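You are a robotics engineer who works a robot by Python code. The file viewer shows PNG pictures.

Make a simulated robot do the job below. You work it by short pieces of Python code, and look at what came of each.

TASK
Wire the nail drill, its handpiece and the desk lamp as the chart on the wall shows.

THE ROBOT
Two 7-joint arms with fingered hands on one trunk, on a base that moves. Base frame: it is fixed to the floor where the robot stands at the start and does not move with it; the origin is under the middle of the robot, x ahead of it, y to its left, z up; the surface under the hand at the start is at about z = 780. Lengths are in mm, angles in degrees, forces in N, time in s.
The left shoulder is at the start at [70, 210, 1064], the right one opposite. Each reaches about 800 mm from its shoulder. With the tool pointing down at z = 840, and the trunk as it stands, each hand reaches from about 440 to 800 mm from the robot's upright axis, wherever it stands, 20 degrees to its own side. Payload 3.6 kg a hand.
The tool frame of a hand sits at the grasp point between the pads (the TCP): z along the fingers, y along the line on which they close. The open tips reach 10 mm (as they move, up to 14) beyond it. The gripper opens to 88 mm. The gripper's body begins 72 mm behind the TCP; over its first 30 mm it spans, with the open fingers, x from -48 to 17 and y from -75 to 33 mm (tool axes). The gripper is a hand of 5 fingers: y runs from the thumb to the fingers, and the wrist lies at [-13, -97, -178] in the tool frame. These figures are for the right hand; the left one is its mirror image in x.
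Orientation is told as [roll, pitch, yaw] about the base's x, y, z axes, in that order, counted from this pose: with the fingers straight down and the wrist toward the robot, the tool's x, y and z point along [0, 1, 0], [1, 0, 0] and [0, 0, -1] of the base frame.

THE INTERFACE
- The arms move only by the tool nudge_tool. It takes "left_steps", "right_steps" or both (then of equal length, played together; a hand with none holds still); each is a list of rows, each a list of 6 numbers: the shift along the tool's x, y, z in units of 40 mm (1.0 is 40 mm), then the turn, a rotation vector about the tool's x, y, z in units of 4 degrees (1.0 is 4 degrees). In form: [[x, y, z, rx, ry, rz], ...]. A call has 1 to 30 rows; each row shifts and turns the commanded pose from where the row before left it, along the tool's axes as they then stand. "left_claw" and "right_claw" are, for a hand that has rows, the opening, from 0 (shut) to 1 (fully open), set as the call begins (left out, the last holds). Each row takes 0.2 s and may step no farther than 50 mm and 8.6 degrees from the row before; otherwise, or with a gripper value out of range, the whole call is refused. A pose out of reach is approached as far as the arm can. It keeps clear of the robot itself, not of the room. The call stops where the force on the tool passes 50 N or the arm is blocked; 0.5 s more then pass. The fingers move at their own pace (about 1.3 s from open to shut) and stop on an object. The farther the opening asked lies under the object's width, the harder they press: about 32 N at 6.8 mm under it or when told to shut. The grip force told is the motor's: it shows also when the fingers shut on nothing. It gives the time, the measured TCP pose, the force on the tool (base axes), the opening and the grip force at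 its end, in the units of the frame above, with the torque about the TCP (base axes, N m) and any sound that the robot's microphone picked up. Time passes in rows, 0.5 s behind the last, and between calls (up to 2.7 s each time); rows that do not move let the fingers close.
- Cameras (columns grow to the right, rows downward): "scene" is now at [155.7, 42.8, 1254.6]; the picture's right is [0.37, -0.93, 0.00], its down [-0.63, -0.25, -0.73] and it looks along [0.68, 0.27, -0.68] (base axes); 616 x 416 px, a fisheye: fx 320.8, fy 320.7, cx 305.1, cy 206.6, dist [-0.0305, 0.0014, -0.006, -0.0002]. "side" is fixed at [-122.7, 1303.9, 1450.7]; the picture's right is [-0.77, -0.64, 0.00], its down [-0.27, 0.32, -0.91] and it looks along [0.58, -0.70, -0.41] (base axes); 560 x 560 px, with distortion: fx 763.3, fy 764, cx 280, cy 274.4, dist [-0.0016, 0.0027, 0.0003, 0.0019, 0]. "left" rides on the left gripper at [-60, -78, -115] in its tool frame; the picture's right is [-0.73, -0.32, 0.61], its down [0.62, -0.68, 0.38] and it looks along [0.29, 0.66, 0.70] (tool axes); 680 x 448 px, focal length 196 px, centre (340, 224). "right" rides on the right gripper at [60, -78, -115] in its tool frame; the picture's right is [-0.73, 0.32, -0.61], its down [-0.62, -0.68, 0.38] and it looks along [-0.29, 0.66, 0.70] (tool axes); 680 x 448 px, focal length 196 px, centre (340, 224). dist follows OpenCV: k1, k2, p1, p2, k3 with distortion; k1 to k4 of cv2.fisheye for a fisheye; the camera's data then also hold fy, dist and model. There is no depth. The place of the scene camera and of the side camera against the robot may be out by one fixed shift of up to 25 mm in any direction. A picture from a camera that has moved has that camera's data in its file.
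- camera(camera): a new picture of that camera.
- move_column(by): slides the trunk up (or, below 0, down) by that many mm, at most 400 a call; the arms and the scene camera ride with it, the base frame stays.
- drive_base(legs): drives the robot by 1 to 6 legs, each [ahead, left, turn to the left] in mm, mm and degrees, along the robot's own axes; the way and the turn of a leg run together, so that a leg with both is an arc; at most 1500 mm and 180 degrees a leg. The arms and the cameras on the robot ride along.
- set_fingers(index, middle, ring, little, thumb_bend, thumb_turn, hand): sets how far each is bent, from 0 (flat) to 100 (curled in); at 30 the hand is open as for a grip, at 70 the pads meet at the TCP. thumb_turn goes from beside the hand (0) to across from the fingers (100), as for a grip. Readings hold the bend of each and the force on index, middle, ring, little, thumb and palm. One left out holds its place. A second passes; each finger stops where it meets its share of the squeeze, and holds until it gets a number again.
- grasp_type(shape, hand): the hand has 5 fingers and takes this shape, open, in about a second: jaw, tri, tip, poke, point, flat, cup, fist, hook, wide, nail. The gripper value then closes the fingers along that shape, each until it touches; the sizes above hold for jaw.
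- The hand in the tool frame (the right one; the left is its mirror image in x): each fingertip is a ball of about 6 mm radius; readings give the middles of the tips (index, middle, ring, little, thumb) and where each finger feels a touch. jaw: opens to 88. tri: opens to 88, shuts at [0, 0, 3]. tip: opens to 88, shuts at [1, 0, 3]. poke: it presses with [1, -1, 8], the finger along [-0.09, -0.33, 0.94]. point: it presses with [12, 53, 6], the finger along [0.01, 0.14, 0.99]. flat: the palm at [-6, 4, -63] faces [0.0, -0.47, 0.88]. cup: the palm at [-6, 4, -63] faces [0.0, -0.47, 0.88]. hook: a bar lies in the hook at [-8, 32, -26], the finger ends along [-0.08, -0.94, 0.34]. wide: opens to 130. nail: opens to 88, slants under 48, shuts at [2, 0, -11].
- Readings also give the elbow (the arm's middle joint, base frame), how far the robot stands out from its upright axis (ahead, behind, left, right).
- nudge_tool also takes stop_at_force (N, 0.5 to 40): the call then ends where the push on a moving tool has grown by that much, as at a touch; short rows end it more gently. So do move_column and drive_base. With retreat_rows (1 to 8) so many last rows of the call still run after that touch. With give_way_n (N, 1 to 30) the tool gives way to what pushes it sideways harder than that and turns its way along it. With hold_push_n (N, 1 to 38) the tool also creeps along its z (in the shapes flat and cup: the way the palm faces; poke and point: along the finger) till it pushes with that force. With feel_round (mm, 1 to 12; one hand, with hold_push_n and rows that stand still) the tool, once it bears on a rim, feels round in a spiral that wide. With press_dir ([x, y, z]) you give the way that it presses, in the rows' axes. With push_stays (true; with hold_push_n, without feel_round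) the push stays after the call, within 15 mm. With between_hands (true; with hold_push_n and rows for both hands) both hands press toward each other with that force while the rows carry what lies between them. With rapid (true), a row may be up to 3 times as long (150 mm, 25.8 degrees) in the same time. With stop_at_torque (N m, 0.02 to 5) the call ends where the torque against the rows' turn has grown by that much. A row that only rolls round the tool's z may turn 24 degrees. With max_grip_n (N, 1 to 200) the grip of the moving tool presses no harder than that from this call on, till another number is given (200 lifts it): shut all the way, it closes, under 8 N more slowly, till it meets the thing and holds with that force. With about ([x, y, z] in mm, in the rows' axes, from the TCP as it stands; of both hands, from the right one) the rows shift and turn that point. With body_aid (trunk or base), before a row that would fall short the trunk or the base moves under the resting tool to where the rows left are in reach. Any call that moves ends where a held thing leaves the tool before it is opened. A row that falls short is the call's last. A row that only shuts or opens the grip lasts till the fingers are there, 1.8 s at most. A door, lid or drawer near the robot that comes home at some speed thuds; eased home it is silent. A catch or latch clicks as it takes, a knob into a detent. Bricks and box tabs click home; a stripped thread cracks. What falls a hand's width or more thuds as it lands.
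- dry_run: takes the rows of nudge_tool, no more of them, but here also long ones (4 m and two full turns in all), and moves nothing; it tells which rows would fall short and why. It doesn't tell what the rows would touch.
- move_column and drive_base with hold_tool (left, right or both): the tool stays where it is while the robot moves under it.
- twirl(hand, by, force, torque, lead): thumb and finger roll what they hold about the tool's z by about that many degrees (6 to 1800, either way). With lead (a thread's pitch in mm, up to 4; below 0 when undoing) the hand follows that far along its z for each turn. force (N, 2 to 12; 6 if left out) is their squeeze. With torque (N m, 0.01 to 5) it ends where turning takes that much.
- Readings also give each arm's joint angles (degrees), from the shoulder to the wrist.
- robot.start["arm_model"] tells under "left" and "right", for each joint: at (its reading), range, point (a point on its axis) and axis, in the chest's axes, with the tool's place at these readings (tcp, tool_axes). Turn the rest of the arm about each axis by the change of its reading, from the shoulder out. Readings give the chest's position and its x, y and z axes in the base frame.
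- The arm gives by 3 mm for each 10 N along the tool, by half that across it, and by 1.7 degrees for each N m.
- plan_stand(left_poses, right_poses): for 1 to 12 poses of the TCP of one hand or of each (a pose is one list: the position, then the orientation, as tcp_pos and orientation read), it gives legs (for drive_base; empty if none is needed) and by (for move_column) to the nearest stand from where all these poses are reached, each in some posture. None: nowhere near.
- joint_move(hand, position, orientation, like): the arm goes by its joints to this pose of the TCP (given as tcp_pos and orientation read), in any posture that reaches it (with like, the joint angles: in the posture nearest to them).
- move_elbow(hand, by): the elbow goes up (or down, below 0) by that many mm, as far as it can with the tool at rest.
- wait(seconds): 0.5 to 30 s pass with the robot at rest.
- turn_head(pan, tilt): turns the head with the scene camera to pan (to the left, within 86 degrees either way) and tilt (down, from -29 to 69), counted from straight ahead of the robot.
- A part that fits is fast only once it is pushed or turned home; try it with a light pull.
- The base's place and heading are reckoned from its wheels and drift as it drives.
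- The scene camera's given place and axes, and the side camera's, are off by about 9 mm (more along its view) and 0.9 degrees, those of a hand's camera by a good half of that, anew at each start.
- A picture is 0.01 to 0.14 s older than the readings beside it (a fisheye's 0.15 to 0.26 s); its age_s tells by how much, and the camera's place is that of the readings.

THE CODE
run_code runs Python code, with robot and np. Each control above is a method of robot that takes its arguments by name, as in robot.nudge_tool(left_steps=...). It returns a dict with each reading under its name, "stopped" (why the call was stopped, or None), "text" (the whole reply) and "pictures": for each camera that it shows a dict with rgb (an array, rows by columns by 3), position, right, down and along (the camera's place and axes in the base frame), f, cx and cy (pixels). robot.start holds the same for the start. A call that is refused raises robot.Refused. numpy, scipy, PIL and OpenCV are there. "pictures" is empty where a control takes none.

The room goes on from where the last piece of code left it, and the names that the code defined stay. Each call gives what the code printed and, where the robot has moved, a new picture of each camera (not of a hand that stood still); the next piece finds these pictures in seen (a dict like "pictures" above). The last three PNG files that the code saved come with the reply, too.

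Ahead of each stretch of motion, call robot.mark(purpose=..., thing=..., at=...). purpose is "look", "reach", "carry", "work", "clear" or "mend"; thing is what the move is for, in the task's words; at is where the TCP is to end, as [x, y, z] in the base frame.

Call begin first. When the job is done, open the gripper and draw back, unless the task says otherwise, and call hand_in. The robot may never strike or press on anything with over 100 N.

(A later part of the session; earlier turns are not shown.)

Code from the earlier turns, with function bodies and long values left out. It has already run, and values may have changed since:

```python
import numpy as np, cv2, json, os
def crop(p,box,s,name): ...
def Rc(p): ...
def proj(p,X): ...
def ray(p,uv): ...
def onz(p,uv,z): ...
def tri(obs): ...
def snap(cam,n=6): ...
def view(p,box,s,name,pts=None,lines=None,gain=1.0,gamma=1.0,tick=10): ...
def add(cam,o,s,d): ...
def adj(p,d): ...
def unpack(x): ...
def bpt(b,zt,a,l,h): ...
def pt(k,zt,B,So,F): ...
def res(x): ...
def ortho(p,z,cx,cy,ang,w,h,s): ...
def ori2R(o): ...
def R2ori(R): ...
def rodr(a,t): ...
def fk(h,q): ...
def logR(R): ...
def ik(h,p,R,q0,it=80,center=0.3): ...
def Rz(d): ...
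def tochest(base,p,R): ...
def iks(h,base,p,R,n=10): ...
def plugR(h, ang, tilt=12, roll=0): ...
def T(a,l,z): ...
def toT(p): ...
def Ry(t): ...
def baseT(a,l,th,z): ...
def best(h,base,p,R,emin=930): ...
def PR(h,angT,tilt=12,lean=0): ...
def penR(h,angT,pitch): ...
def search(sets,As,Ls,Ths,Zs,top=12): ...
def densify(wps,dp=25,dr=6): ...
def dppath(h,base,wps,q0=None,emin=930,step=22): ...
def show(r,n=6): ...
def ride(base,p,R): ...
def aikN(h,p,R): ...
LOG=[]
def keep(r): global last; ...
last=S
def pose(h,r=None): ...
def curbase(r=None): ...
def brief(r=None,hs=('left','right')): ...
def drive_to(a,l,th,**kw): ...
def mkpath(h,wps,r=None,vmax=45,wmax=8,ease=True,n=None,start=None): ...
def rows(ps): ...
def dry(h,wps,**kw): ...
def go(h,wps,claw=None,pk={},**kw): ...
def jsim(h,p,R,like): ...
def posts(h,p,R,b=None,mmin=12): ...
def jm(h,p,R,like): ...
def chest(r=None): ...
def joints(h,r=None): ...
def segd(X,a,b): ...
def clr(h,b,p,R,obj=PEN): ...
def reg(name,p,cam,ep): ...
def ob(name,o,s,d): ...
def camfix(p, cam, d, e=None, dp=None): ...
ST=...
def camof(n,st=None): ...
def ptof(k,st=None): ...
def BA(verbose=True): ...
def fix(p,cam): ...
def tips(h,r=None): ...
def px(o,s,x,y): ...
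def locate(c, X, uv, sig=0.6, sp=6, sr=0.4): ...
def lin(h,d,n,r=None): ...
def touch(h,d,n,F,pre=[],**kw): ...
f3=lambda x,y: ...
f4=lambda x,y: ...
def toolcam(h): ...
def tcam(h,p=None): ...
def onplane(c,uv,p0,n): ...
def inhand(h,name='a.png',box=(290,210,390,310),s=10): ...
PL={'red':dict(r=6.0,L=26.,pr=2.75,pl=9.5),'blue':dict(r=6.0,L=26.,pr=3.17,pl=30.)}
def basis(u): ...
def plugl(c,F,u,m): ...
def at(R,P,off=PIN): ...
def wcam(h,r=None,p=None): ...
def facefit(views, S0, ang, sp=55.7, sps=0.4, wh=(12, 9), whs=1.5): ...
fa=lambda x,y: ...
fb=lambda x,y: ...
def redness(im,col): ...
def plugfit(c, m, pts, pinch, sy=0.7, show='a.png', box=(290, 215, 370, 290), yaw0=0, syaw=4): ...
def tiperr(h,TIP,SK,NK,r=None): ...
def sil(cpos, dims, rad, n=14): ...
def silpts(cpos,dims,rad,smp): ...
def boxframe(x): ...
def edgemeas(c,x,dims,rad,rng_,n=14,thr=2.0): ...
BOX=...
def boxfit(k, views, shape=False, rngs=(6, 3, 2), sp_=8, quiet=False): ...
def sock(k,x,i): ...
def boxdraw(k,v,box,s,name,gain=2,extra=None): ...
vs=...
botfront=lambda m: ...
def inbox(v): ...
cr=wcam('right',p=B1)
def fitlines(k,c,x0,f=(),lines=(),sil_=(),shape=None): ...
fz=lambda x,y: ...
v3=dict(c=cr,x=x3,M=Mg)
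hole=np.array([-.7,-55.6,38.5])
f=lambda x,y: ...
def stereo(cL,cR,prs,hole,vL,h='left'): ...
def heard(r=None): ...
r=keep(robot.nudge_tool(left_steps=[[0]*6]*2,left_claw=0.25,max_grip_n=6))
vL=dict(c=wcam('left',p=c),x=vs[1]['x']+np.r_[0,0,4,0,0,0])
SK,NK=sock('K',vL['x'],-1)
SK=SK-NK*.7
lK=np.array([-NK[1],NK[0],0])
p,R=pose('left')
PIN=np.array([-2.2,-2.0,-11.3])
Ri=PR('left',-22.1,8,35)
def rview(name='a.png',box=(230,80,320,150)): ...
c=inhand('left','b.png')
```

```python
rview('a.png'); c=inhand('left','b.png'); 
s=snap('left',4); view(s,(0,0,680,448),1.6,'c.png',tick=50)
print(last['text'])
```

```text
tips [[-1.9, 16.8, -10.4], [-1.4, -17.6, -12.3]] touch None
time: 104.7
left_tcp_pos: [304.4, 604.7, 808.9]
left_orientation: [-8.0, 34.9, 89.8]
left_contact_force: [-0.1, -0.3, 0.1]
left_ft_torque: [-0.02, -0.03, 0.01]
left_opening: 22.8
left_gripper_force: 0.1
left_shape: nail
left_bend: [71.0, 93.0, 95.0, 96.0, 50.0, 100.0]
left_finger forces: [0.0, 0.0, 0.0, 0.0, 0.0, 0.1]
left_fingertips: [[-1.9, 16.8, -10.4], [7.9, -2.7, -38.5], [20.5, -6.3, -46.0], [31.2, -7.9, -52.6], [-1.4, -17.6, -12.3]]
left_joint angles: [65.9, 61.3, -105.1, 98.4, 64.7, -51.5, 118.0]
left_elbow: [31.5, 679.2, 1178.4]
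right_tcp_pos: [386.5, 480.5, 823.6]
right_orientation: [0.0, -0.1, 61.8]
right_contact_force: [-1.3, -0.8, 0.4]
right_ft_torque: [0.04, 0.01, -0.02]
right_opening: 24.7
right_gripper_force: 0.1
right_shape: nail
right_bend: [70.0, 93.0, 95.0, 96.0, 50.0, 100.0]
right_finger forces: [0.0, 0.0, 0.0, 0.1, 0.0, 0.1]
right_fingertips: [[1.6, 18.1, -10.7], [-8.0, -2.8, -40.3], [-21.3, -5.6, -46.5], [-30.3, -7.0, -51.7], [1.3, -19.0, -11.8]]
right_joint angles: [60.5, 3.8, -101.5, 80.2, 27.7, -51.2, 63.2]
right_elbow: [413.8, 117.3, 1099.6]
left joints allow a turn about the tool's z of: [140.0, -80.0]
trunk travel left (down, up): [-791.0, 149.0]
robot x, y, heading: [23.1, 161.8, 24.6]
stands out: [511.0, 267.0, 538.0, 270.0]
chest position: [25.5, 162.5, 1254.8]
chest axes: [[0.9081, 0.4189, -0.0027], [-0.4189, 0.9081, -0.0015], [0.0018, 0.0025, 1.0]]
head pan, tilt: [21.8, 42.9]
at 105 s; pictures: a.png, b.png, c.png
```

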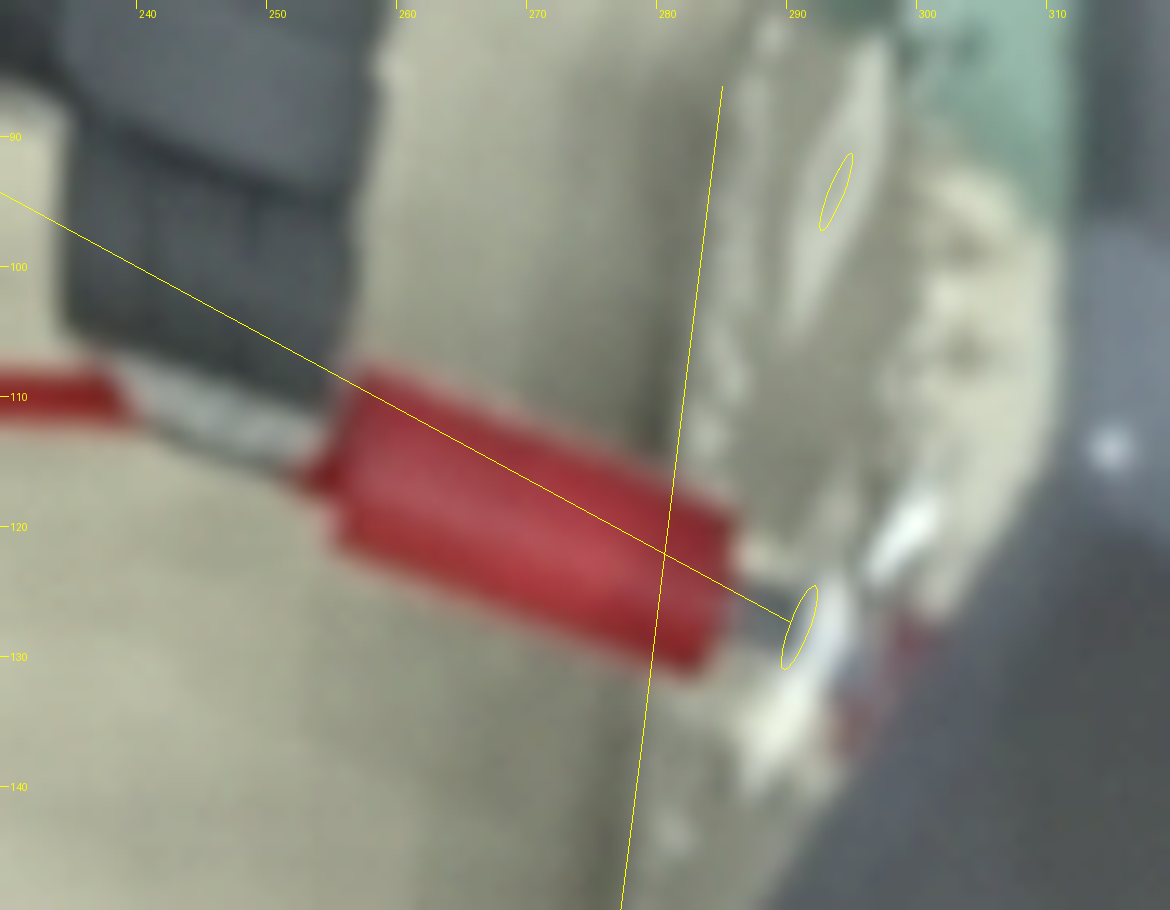

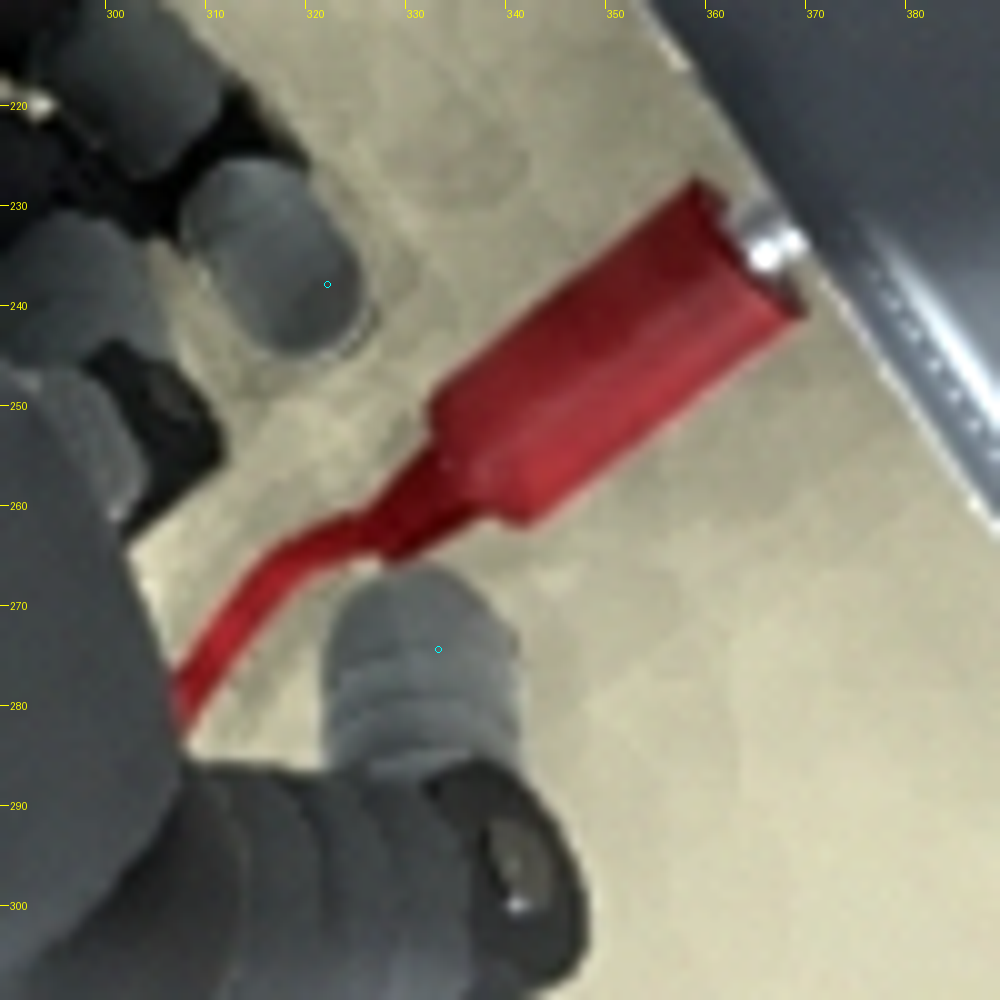

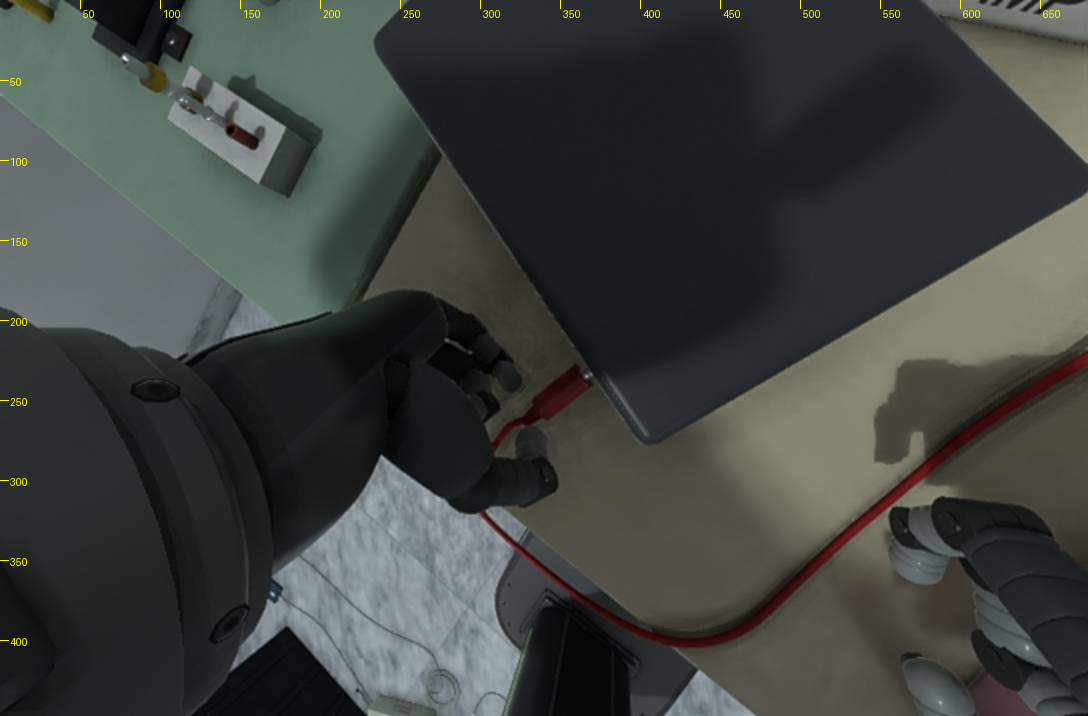

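```python
print(ST['cal'], PL, BOX)
cl_=wcam('left',last,s) if False else None
```

```text
{'scene': array([ 5.42, -5.65,  2.56,  0.65,  1.  ,  0.5 ]), 'side': array([ 1.98,  1.12,  1.59,  0.4 , -0.74,  0.4 ]), 'left': array([ 4.57,  1.93, -3.28,  0.68,  0.38, -0.28]), 'right': array([ 3.06, -2.78, -3.79,  0.14, -0.11,  0.22])} {'red': {'r': 6.1, 'L': 25.5, 'pr': 2.75, 'pl': 9.3}, 'blue': {'r': 6.0, 'L': 26.0, 'pr': 3.17, 'pl': 30.0}} {'K': {'dims': array([118.6, 169.3,  82.5]), 'rad': 3.0, 'sz': 38.5, 'sp': 55.6, 'w': 12.05, 'h': 8.6, 'pr': 0.4}, 'P': {'dims': array([120., 170.,  88.]), 'rad': 3.0, 'sz': 38.0, 'sp': 55.7}, 'G': {'dims': array([100., 100.,  69.]), 'rad': 3.0, 'sz': 42.0, 'sp': 0}, 'L': {'dims': array([110., 100.,  69.]), 'rad': 3.0, 'sz': 42.0, 'sp': 0}}
at 105 s; pictures: none, as the robot has not moved
```

```python
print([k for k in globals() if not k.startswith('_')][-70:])
O,Q=boxframe(v3['x']); print(O,hole,O+Q@hole, cr['position'])
cL=wcam('left'); print(cL['position'])
for nm,a,b in [('rear',(337.3,256.2),(255.6,114.6)),('front',(364.3,234.0),(284.6,125.2)),('relief end',(326.8,263.2),(243,111.5))]:
    X,e=tri([(cL,np.array(a)),(cr,np.array(b))]); p,R=pose('left'); print(nm,X-SK,e,'tool',R.T@(X-p))
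```

```text
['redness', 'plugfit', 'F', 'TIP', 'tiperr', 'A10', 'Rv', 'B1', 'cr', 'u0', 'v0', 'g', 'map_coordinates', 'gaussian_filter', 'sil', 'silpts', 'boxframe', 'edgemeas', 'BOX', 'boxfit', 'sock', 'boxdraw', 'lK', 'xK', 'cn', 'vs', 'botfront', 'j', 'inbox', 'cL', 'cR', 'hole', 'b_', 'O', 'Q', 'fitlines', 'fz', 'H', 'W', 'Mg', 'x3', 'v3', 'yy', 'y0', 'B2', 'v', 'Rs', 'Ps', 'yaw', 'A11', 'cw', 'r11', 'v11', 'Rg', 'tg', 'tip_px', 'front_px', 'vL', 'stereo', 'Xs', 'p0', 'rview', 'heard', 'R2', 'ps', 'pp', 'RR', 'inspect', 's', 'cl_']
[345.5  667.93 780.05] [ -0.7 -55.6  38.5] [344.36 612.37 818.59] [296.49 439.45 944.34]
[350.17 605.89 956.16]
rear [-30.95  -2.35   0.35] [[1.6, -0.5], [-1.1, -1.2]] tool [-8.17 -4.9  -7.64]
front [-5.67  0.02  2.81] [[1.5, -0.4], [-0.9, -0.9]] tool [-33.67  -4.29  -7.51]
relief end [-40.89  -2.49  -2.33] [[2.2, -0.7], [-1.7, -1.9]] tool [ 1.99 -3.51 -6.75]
at 105 s; pictures: none, as the robot has not moved
```

```python
cr2=dict(cr); cr2['position']=cr['position']+SK-(O+Q@hole)
for nm,a,b in [('rear',(337.3,256.2),(255.6,114.6)),('front',(364.3,234.0),(284.6,125.2)),('relief end',(326.8,263.2),(243,111.5))]:
    X,e=tri([(cL,np.array(a)),(cr2,np.array(b))]); p,R=pose('left'); print(nm,X-SK,e,'tool',R.T@(X-p))
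ft=np.array(last['left_fingertips']); print((p+ft[[0,4]]@R.T)-SK); print(proj(cr2,p+ft[[0,4]]@R.T))
```

```text
rear [-32.25  -2.27  -3.26] [[1.2, -0.4], [-0.9, -0.9]] tool [-6.47 -2.78 -4.94]
front [-6.28  0.16 -0.69] [[1.1, -0.3], [-0.7, -0.6]] tool [-32.68  -2.17  -4.84]
relief end [-42.47  -2.42  -6.03] [[1.9, -0.6], [-1.4, -1.6]] tool [ 3.97 -1.34 -4.01]
[[-37.48  16.53 -10.54]
 [-38.33 -10.64  10.63]]
[[249.28 103.96]
 [250.68 102.77]]
at 105 s; pictures: none, as the robot has not moved
```

```python
p,R=pose('left'); d=R@np.array([0.3,0,6.0])
robot.mark(purpose='mend',thing='red plug in POWER PACK 24 V',at=(p+d).round().tolist())
r=touch('left',d,3,3)
r=keep(robot.nudge_tool(left_steps=[[0]*6]*3,left_claw=0.0,max_grip_n=5)); brief(r,('left',)); heard(r) if 'heard' in globals() else None
rview('a.png'); c=inhand('left','b.png')
```

```text
t 105.8 stopped: None base [23.1, 161.8, 24.6] chest [25.6, 162.5, 1254.8]
left T [504.5 443.5 804.6] ori [-8.0, 34.9, 89.9] F [-0.3, 0.8, -0.4] M [0.02, 0.01, -0.01] open 22.8 grip 0.0 
    q [65.3, 60.7, -105.1, 98.2, 64.0, -51.2, 118.7] ff [0.0, 0.0, 0.1, 0.0, 0.1, 0.0]
t 108.2 stopped: None base [23.1, 161.8, 24.6] chest [25.4, 162.5, 1254.8]
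left T [504.1 443.6 804.4] ori [-8.0, 34.9, 89.8] F [-1.3, -0.6, 0.0] M [-0.01, -0.02, 0.03] open 0.5 grip 4.9 
    q [65.2, 60.7, -105.1, 98.2, 64.0, -51.1, 118.8] ff [3.0, 0.0, 0.0, 0.0, 3.8, 0.0]
[]
tips [[-3.2, 3.6, -9.9], [-2.0, -9.5, -11.8]] touch [[-3.4, 0.6, -12.9], None, None, None, [-2.7, -5.1, -13.4]]
at 108 s; pictures: scene, left, side, a.png, b.png
```

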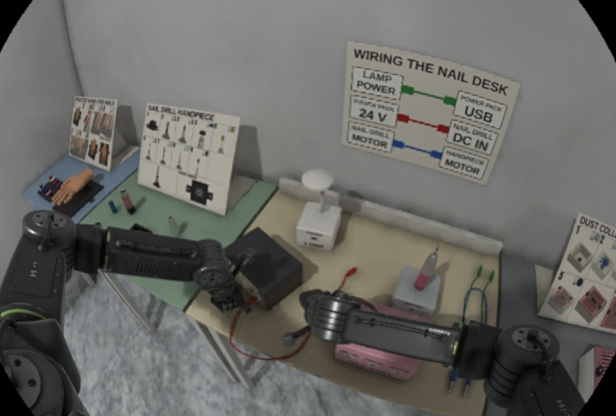

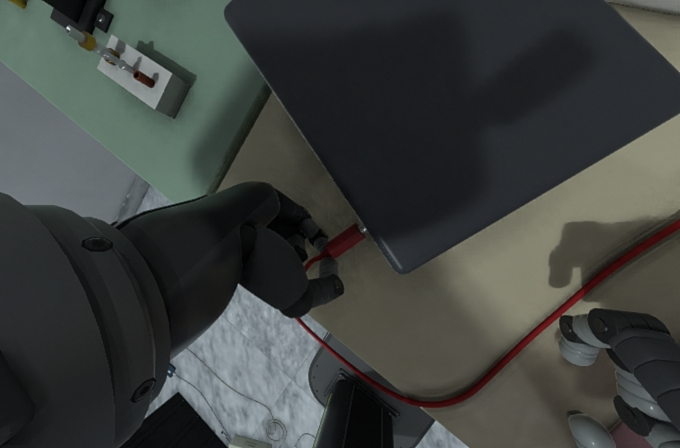

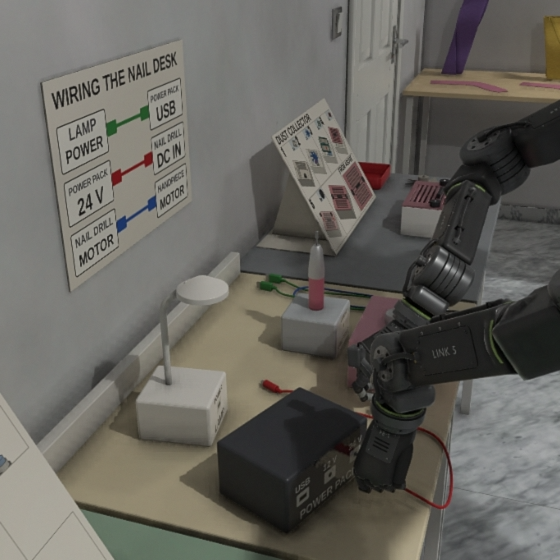

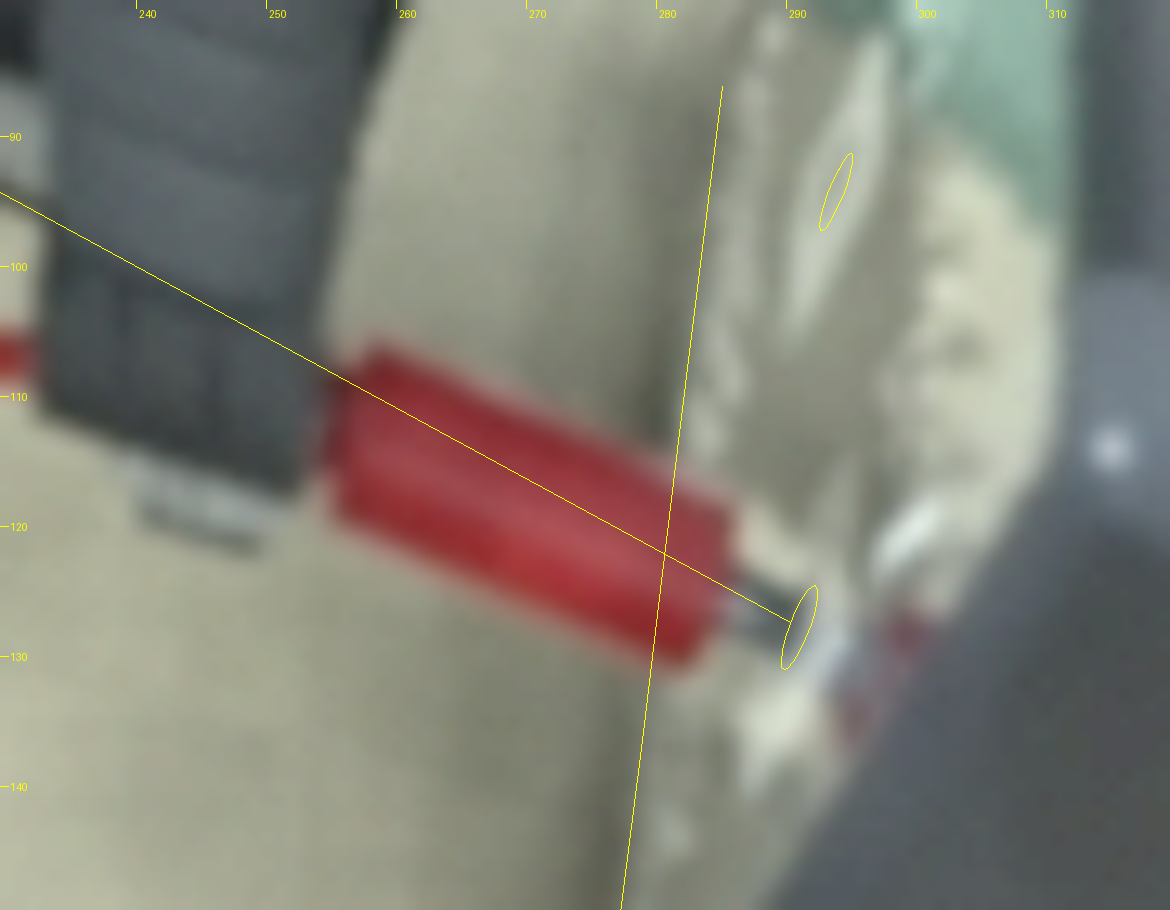

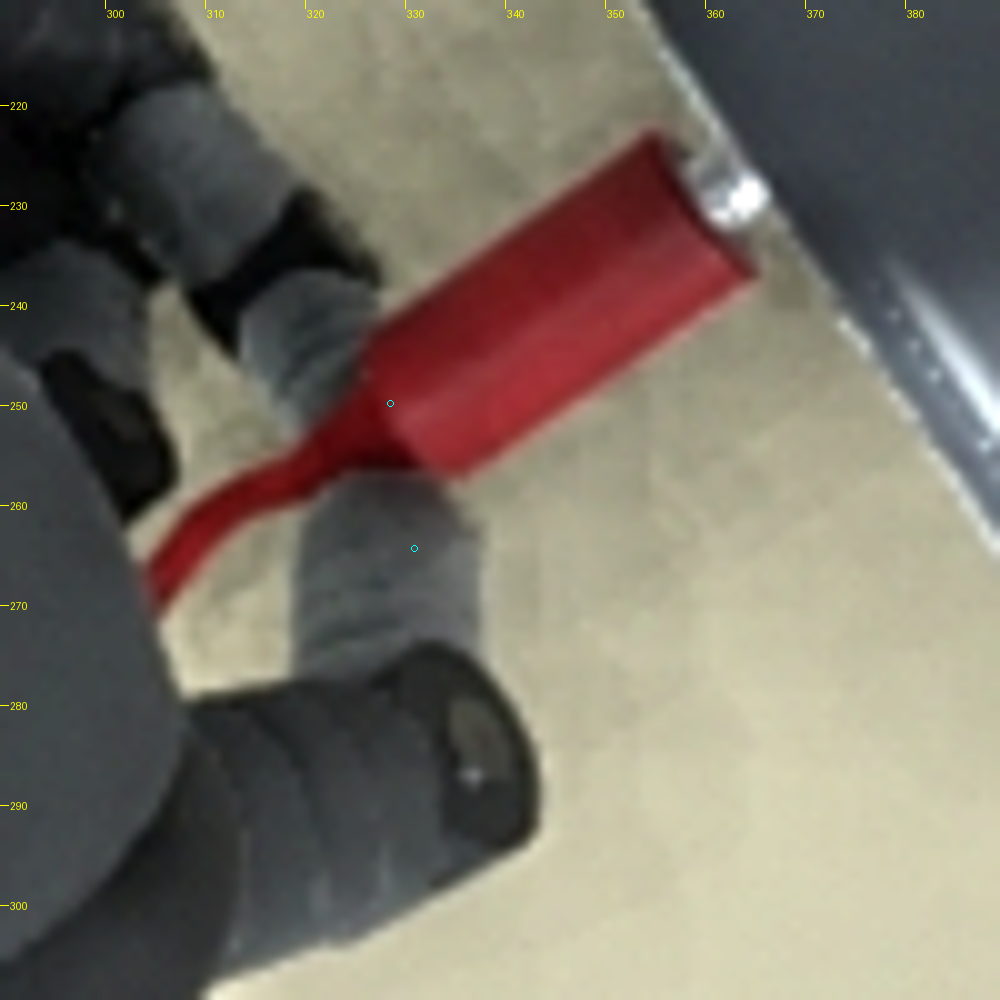

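```python
cL=wcam('left')
for nm,a,b in [('rear',(330.6,250.8),(256.2,112.5)),('front',(360.0,229.5),(284.2,124.6))]:
    X,e=tri([(cL,np.array(a)),(cr2,np.array(b))]); p,R=pose('left'); print(nm,X-SK,e,'tool',R.T@(X-p))
print(proj(cL,[SK,SK-[6,0,0],SK-[32,0,0]]))
view(c,(290,210,390,310),10,'b.png',lines=[proj(cL,[SK,SK-[50,0,0]])],gain=2)
```

```text
rear [-32.82  -2.27  -0.71] [[1.9, -0.5], [-1.3, -1.4]] tool [ -8.23  -2.21 -13.76]
front [-7.33 -1.46  0.93] [[1.3, -0.4], [-0.8, -0.7]] tool [-33.73  -2.41 -12.06]
[[369.18 221.24]
 [361.85 226.25]
 [331.4  247.05]]
at 108 s; pictures: b.png
```

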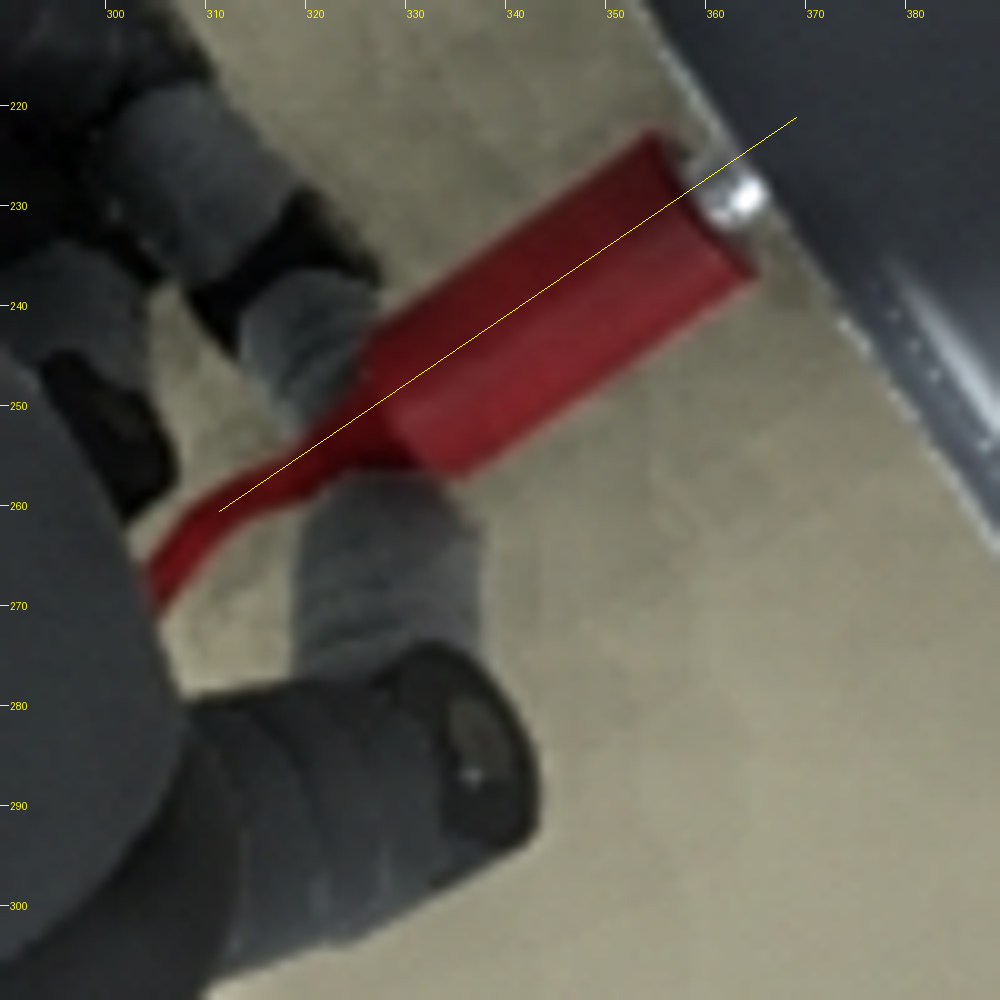

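```python
p,R=pose('left')
robot.mark(purpose='work',thing='red plug into POWER PACK 24 V',at=(p+[8,1,2.3]).round().tolist())
r=touch('left',[8,0,0],8,13,pre=lin('left',[0,1.0,2.3],2)); print(heard(r)); print(pose('left')[0]-p)
rview('a.png'); c=inhand('left','b.png')
```

```text
t 110.7 stopped: None base [23.1, 161.8, 24.6] chest [25.0, 162.5, 1254.5]
left T [512.  442.4 808. ] ori [-8.1, 34.9, 89.9] F [-3.8, -0.2, -1.9] M [0.05, -0.07, 0.04] open 0.0 grip 4.9 
    q [65.5, 59.8, -104.6, 97.2, 64.8, -51.7, 118.2] ff [4.1, 1.0, 0.1, 0.1, 4.5, 0.0]
[]
None
[7.8 1.8 3.6]
tips [[-4.2, 1.5, -11.3], [-0.9, -7.3, -12.1]] touch [[-3.1, -1.5, -12.3], [3.7, 0.3, -27.2], None, None, [-3.4, -4.0, -12.1]]
at 111 s; pictures: scene, left, side, a.png, b.png
```

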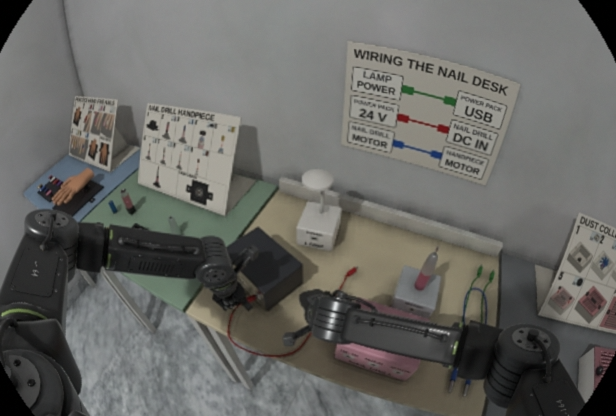

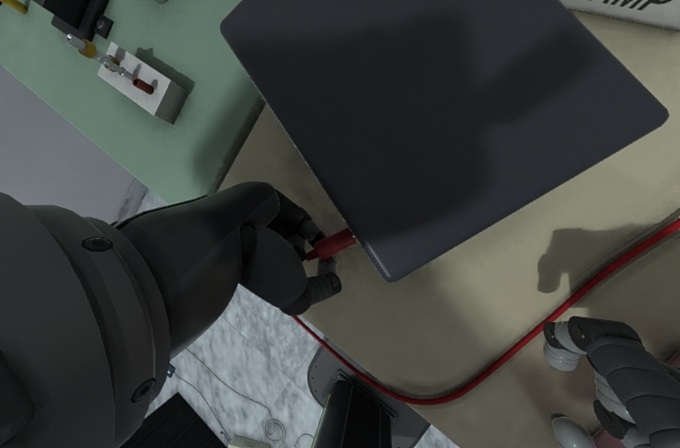

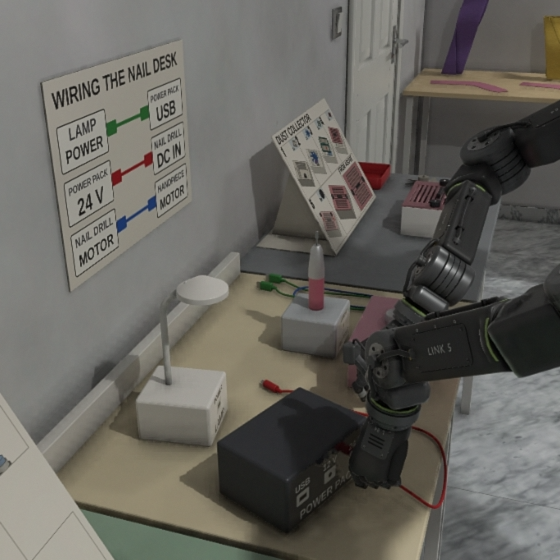

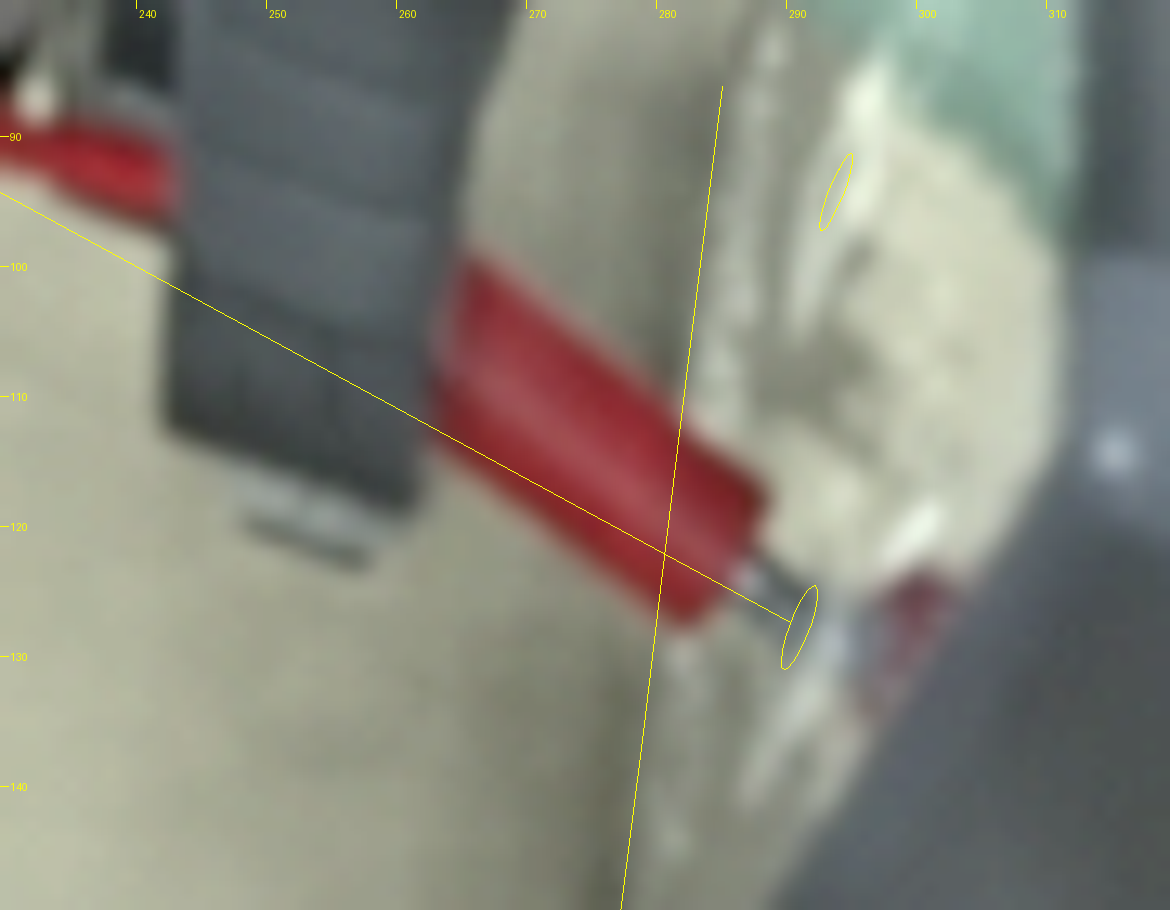

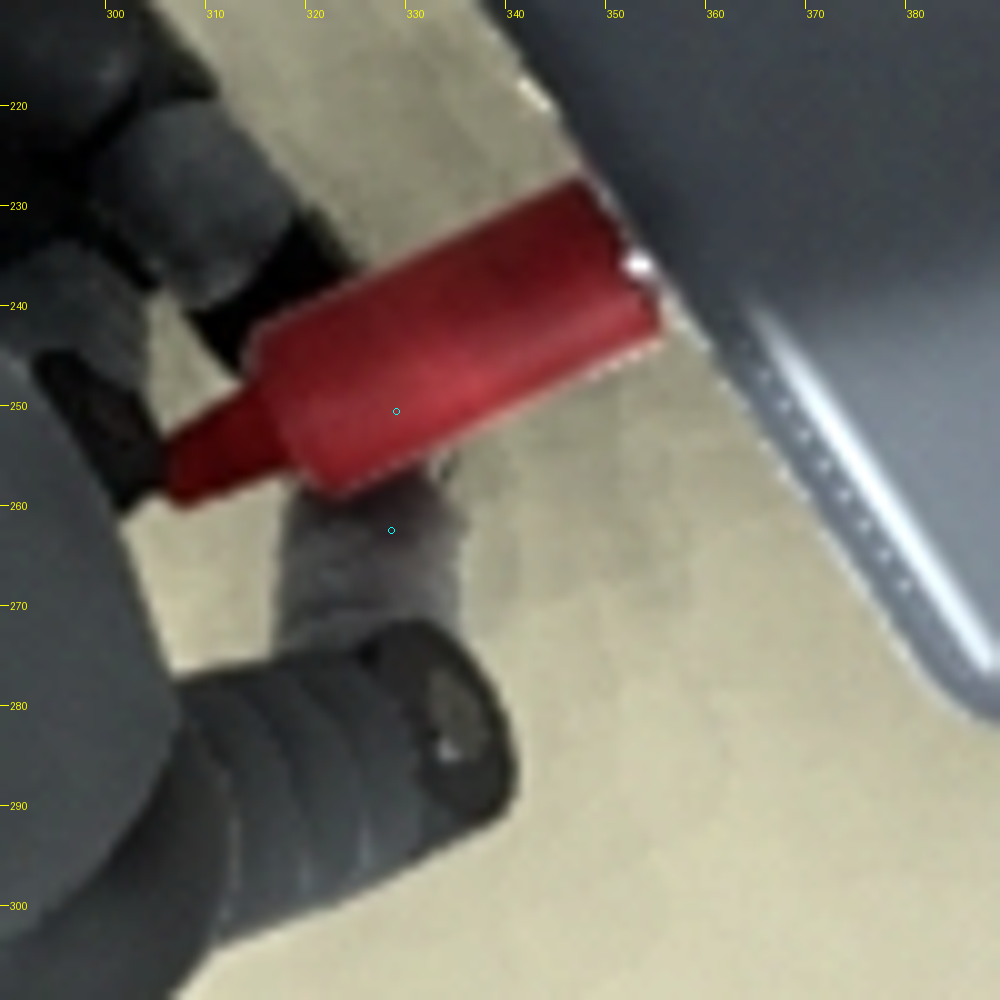

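```python
cL=wcam('left'); p,R=pose('left')
for nm,a,b in [('rear',(318.6,251.5),(264.0,106.3)),('front',(351.3,235.2),(285.3,122.7)),('relief end',(306.5,257),(250,97))]:
    X,e=tri([(cL,np.array(a)),(cr2,np.array(b))]); print(nm,X-SK,e,'tool',R.T@(X-p))
print(last['left_fingertips'],last['left_bend'])
for r in LOG[-26:]:
    print(r['time'],r['stopped'],(pose('left',r)[0]+pose('left',r)[1]@PIN-SK).round(1),r['left_contact_force'],r['left_opening'],r['left_gripper_force'],r['left_finger forces'],r.get('left_touch'))
```

```text
rear [-29.99   3.     6.14] [[4.4, -1.0], [-2.6, -3.5]] tool [ -4.    -1.24 -19.04]
front [-6.96  0.57  2.07] [[1.5, -0.4], [-0.9, -0.9]] tool [-26.13  -0.87 -11.13]
relief end [-41.05   5.09   5.51] [[2.9, -0.7], [-1.8, -2.5]] tool [  6.86   0.82 -21.27]
[[-4.2, 1.5, -11.3], [7.1, -2.0, -47.6], [21.2, -4.1, -53.2], [29.8, -4.9, -58.0], [-0.9, -7.3, -12.1]] [77.0, 100.0, 100.0, 100.0, 52.0, 100.0]
53.1 None [ 296.9 -132.4  171.8] [-0.2, 0.0, -0.2] 8.2 6.0 [4.3, 0.1, 0.0, 0.1, 4.4, 0.0] [[-3.2, 4.1, -12.0], None, None, None, [-2.6, -9.3, -12.0]]
57.6 None [-95.3 127.2 180.5] [0.0, 0.0, -0.4] 7.8 6.2 [4.5, 0.0, 0.0, 0.1, 4.4, 0.0] [[-2.7, 4.3, -11.7], None, None, None, [-2.1, -8.0, -12.3]]
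60.2 None [-97.7   2.7  -4.1] [-0.4, 0.3, 1.2] 6.6 10.3 [8.8, 0.0, 0.1, 0.0, 8.7, 0.1] [[-4.2, 5.2, -11.1], None, None, None, [-1.8, -7.1, -13.6]]
62.0 None [-32.   -2.5  -8.1] [-0.5, 0.1, 0.6] 6.6 9.6 [8.9, 0.0, 0.0, 0.0, 8.5, 0.0] [[-3.6, 4.7, -10.7], None, None, None, [-3.7, -6.2, -13.2]]
65.0 stopped in row 12 (left hand): the force on the tool changed by as much as was asked; the commanded pose now lies on the row's line, as far along as the tool got [-23.5  -2.5  -7.2] [-1.3, 0.2, 0.7] 6.6 9.5 [8.9, 0.0, 0.0, 0.1, 8.3, 0.0] [[-4.0, 5.3, -11.2], None, None, None, [-2.9, -7.4, -13.2]]
65.9 None [-24.7  -1.5  -8.7] [-2.3, -0.2, -1.4] 5.9 10.3 [9.1, 0.0, 0.0, 0.1, 7.6, 0.0] [[-5.8, 5.2, -11.5], None, None, None, [-2.4, -7.0, -11.6]]
70.1 None [-24.7  -1.2  -8.8] [-2.4, -0.3, -0.7] 5.7 10.2 [9.5, 0.0, 0.1, 0.0, 8.5, 0.0] [[-4.9, 4.4, -10.8], None, None, None, [-4.1, -7.4, -12.8]]
72.2 stopped in row 8 (left hand): the force on the tool changed by as much as was asked; the commanded pose now lies on the row's line, as far along as the tool got [-25.2  -2.6  -2.3] [-0.4, -0.7, -0.1] 0.0 6.8 [0.0, 1.3, 0.0, 0.1, 0.0, 0.1] [None, [6.0, 0.4, -27.2], None, None, None]
75.1 None [-67.4  46.2 -28. ] [0.7, 0.4, 0.9] 0.0 7.6 [0.0, 1.5, 0.0, 0.0, 0.1, 0.0] [None, [5.5, 0.5, -27.4], None, None, None]
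76.9 stopped in row 6 (left hand): the force on the tool changed by as much as was asked; the commanded pose now lies on the row's line, as far along as the tool got [-67.3  46.  -32.7] [-0.5, 0.1, 0.9] 0.0 8.6 [0.0, 1.2, 0.0, 0.1, 0.1, 0.1] [None, [5.8, -0.1, -26.8], None, None, None]
80.4 None [-53.3  50.3 -30.9] [-0.1, 0.7, 0.1] 0.0 7.2 [0.3, 1.0, 0.0, 0.0, 0.0, 0.0] [None, [5.6, 0.0, -26.8], None, None, None]
82.0 None [-53.5  50.8 -30.9] [0.4, 0.8, -1.1] 29.0 0.0 [0.0, 0.0, 0.0, 0.0, 0.1, 0.1] None
84.4 None [-50.5  50.1 -28.4] [1.4, 0.4, 0.3] 28.9 0.2 [0.0, 0.1, 0.0, 0.0, 0.0, 0.1] None
86.4 stopped in row 7 (left hand): the force on the tool changed by as much as was asked; the commanded pose now lies on the row's line, as far along as the tool got [-50.8  50.6 -31.5] [-0.1, -0.6, -0.2] 28.8 0.0 [0.3, 0.0, 0.0, 0.0, 0.2, 0.0] None
87.6 None [-50.4  50.2 -31. ] [0.3, 0.5, 0.9] 8.4 5.8 [1.8, 0.0, 0.1, 0.0, 2.1, 0.0] [[-4.0, 4.7, -10.9], None, None, None, [-0.7, -8.0, -11.1]]
89.4 None [-51.3  51.  -18.6] [-0.1, 0.4, -0.2] 7.4 6.3 [5.3, 0.0, 0.0, 0.1, 5.3, 0.0] [[-3.2, 4.0, -10.6], None, None, None, [-2.6, -9.1, -12.1]]
91.6 None [-30.4   0.6  -2.4] [-0.6, -0.3, 0.2] 7.4 6.1 [5.2, 0.0, 0.0, 0.0, 4.9, 0.0] [[-3.8, 3.8, -10.7], None, None, None, [-1.9, -9.9, -11.6]]
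94.5 stopped in row 12 (left hand): the force on the tool changed by as much as was asked; the commanded pose now lies on the row's line, as far along as the tool got [-22.9   0.6   1.6] [-2.1, 0.0, -0.1] 7.4 6.1 [4.7, 0.0, 0.1, 0.0, 4.9, 0.0] [[-3.1, 3.8, -11.7], None, None, None, [-1.7, -8.9, -12.5]]
96.9 None [-15.6   1.   -0.7] [-4.3, 0.5, 0.1] 7.5 6.0 [4.4, 0.0, 0.0, 0.0, 4.8, 0.1] [[-3.4, 4.3, -11.3], None, None, None, [-3.4, -8.9, -12.2]]
99.5 None [-10.9  -1.6  -2. ] [-9.7, -2.9, -3.1] 3.7 13.4 [9.2, 1.8, 0.1, 0.1, 10.8, 0.0] [[-2.9, 2.9, -11.8], [9.8, 2.2, -25.6], None, None, [-1.5, -7.9, -13.8]]
100.2 None [-11.   -1.9  -2.3] [-7.1, -2.2, -3.5] 3.6 13.6 [9.2, 1.8, 0.0, 0.0, 10.4, 0.1] [[-3.1, 3.0, -12.3], [10.0, 2.5, -26.0], None, None, [-1.9, -7.5, -13.3]]
102.8 None [-10.8  -1.   -2.6] [-0.3, 1.3, 1.0] 23.0 0.2 [0.0, 1.7, 0.0, 0.0, 0.1, 0.0] [None, [9.1, 0.2, -20.0], None, None, None]
104.7 None [-37.4   1.6   1. ] [-0.1, -0.3, 0.1] 22.8 0.1 [0.0, 0.0, 0.0, 0.0, 0.0, 0.1] None
105.8 None [-38.1  -4.   -3.3] [-0.3, 0.8, -0.4] 22.8 0.0 [0.0, 0.0, 0.1, 0.0, 0.1, 0.0] None
108.2 None [-38.5  -4.   -3.5] [-1.3, -0.6, 0.0] 0.5 4.9 [3.0, 0.0, 0.0, 0.0, 3.8, 0.0] [[-3.4, 0.6, -12.9], None, None, None, [-2.7, -5.1, -13.4]]
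110.7 None [-30.7  -2.2   0.1] [-3.8, -0.2, -1.9] 0.0 4.9 [4.1, 1.0, 0.1, 0.1, 4.5, 0.0] [[-3.1, -1.5, -12.3], [3.7, 0.3, -27.2], None, None, [-3.4, -4.0, -12.1]]
at 111 s; pictures: none, as the robot has not moved
```

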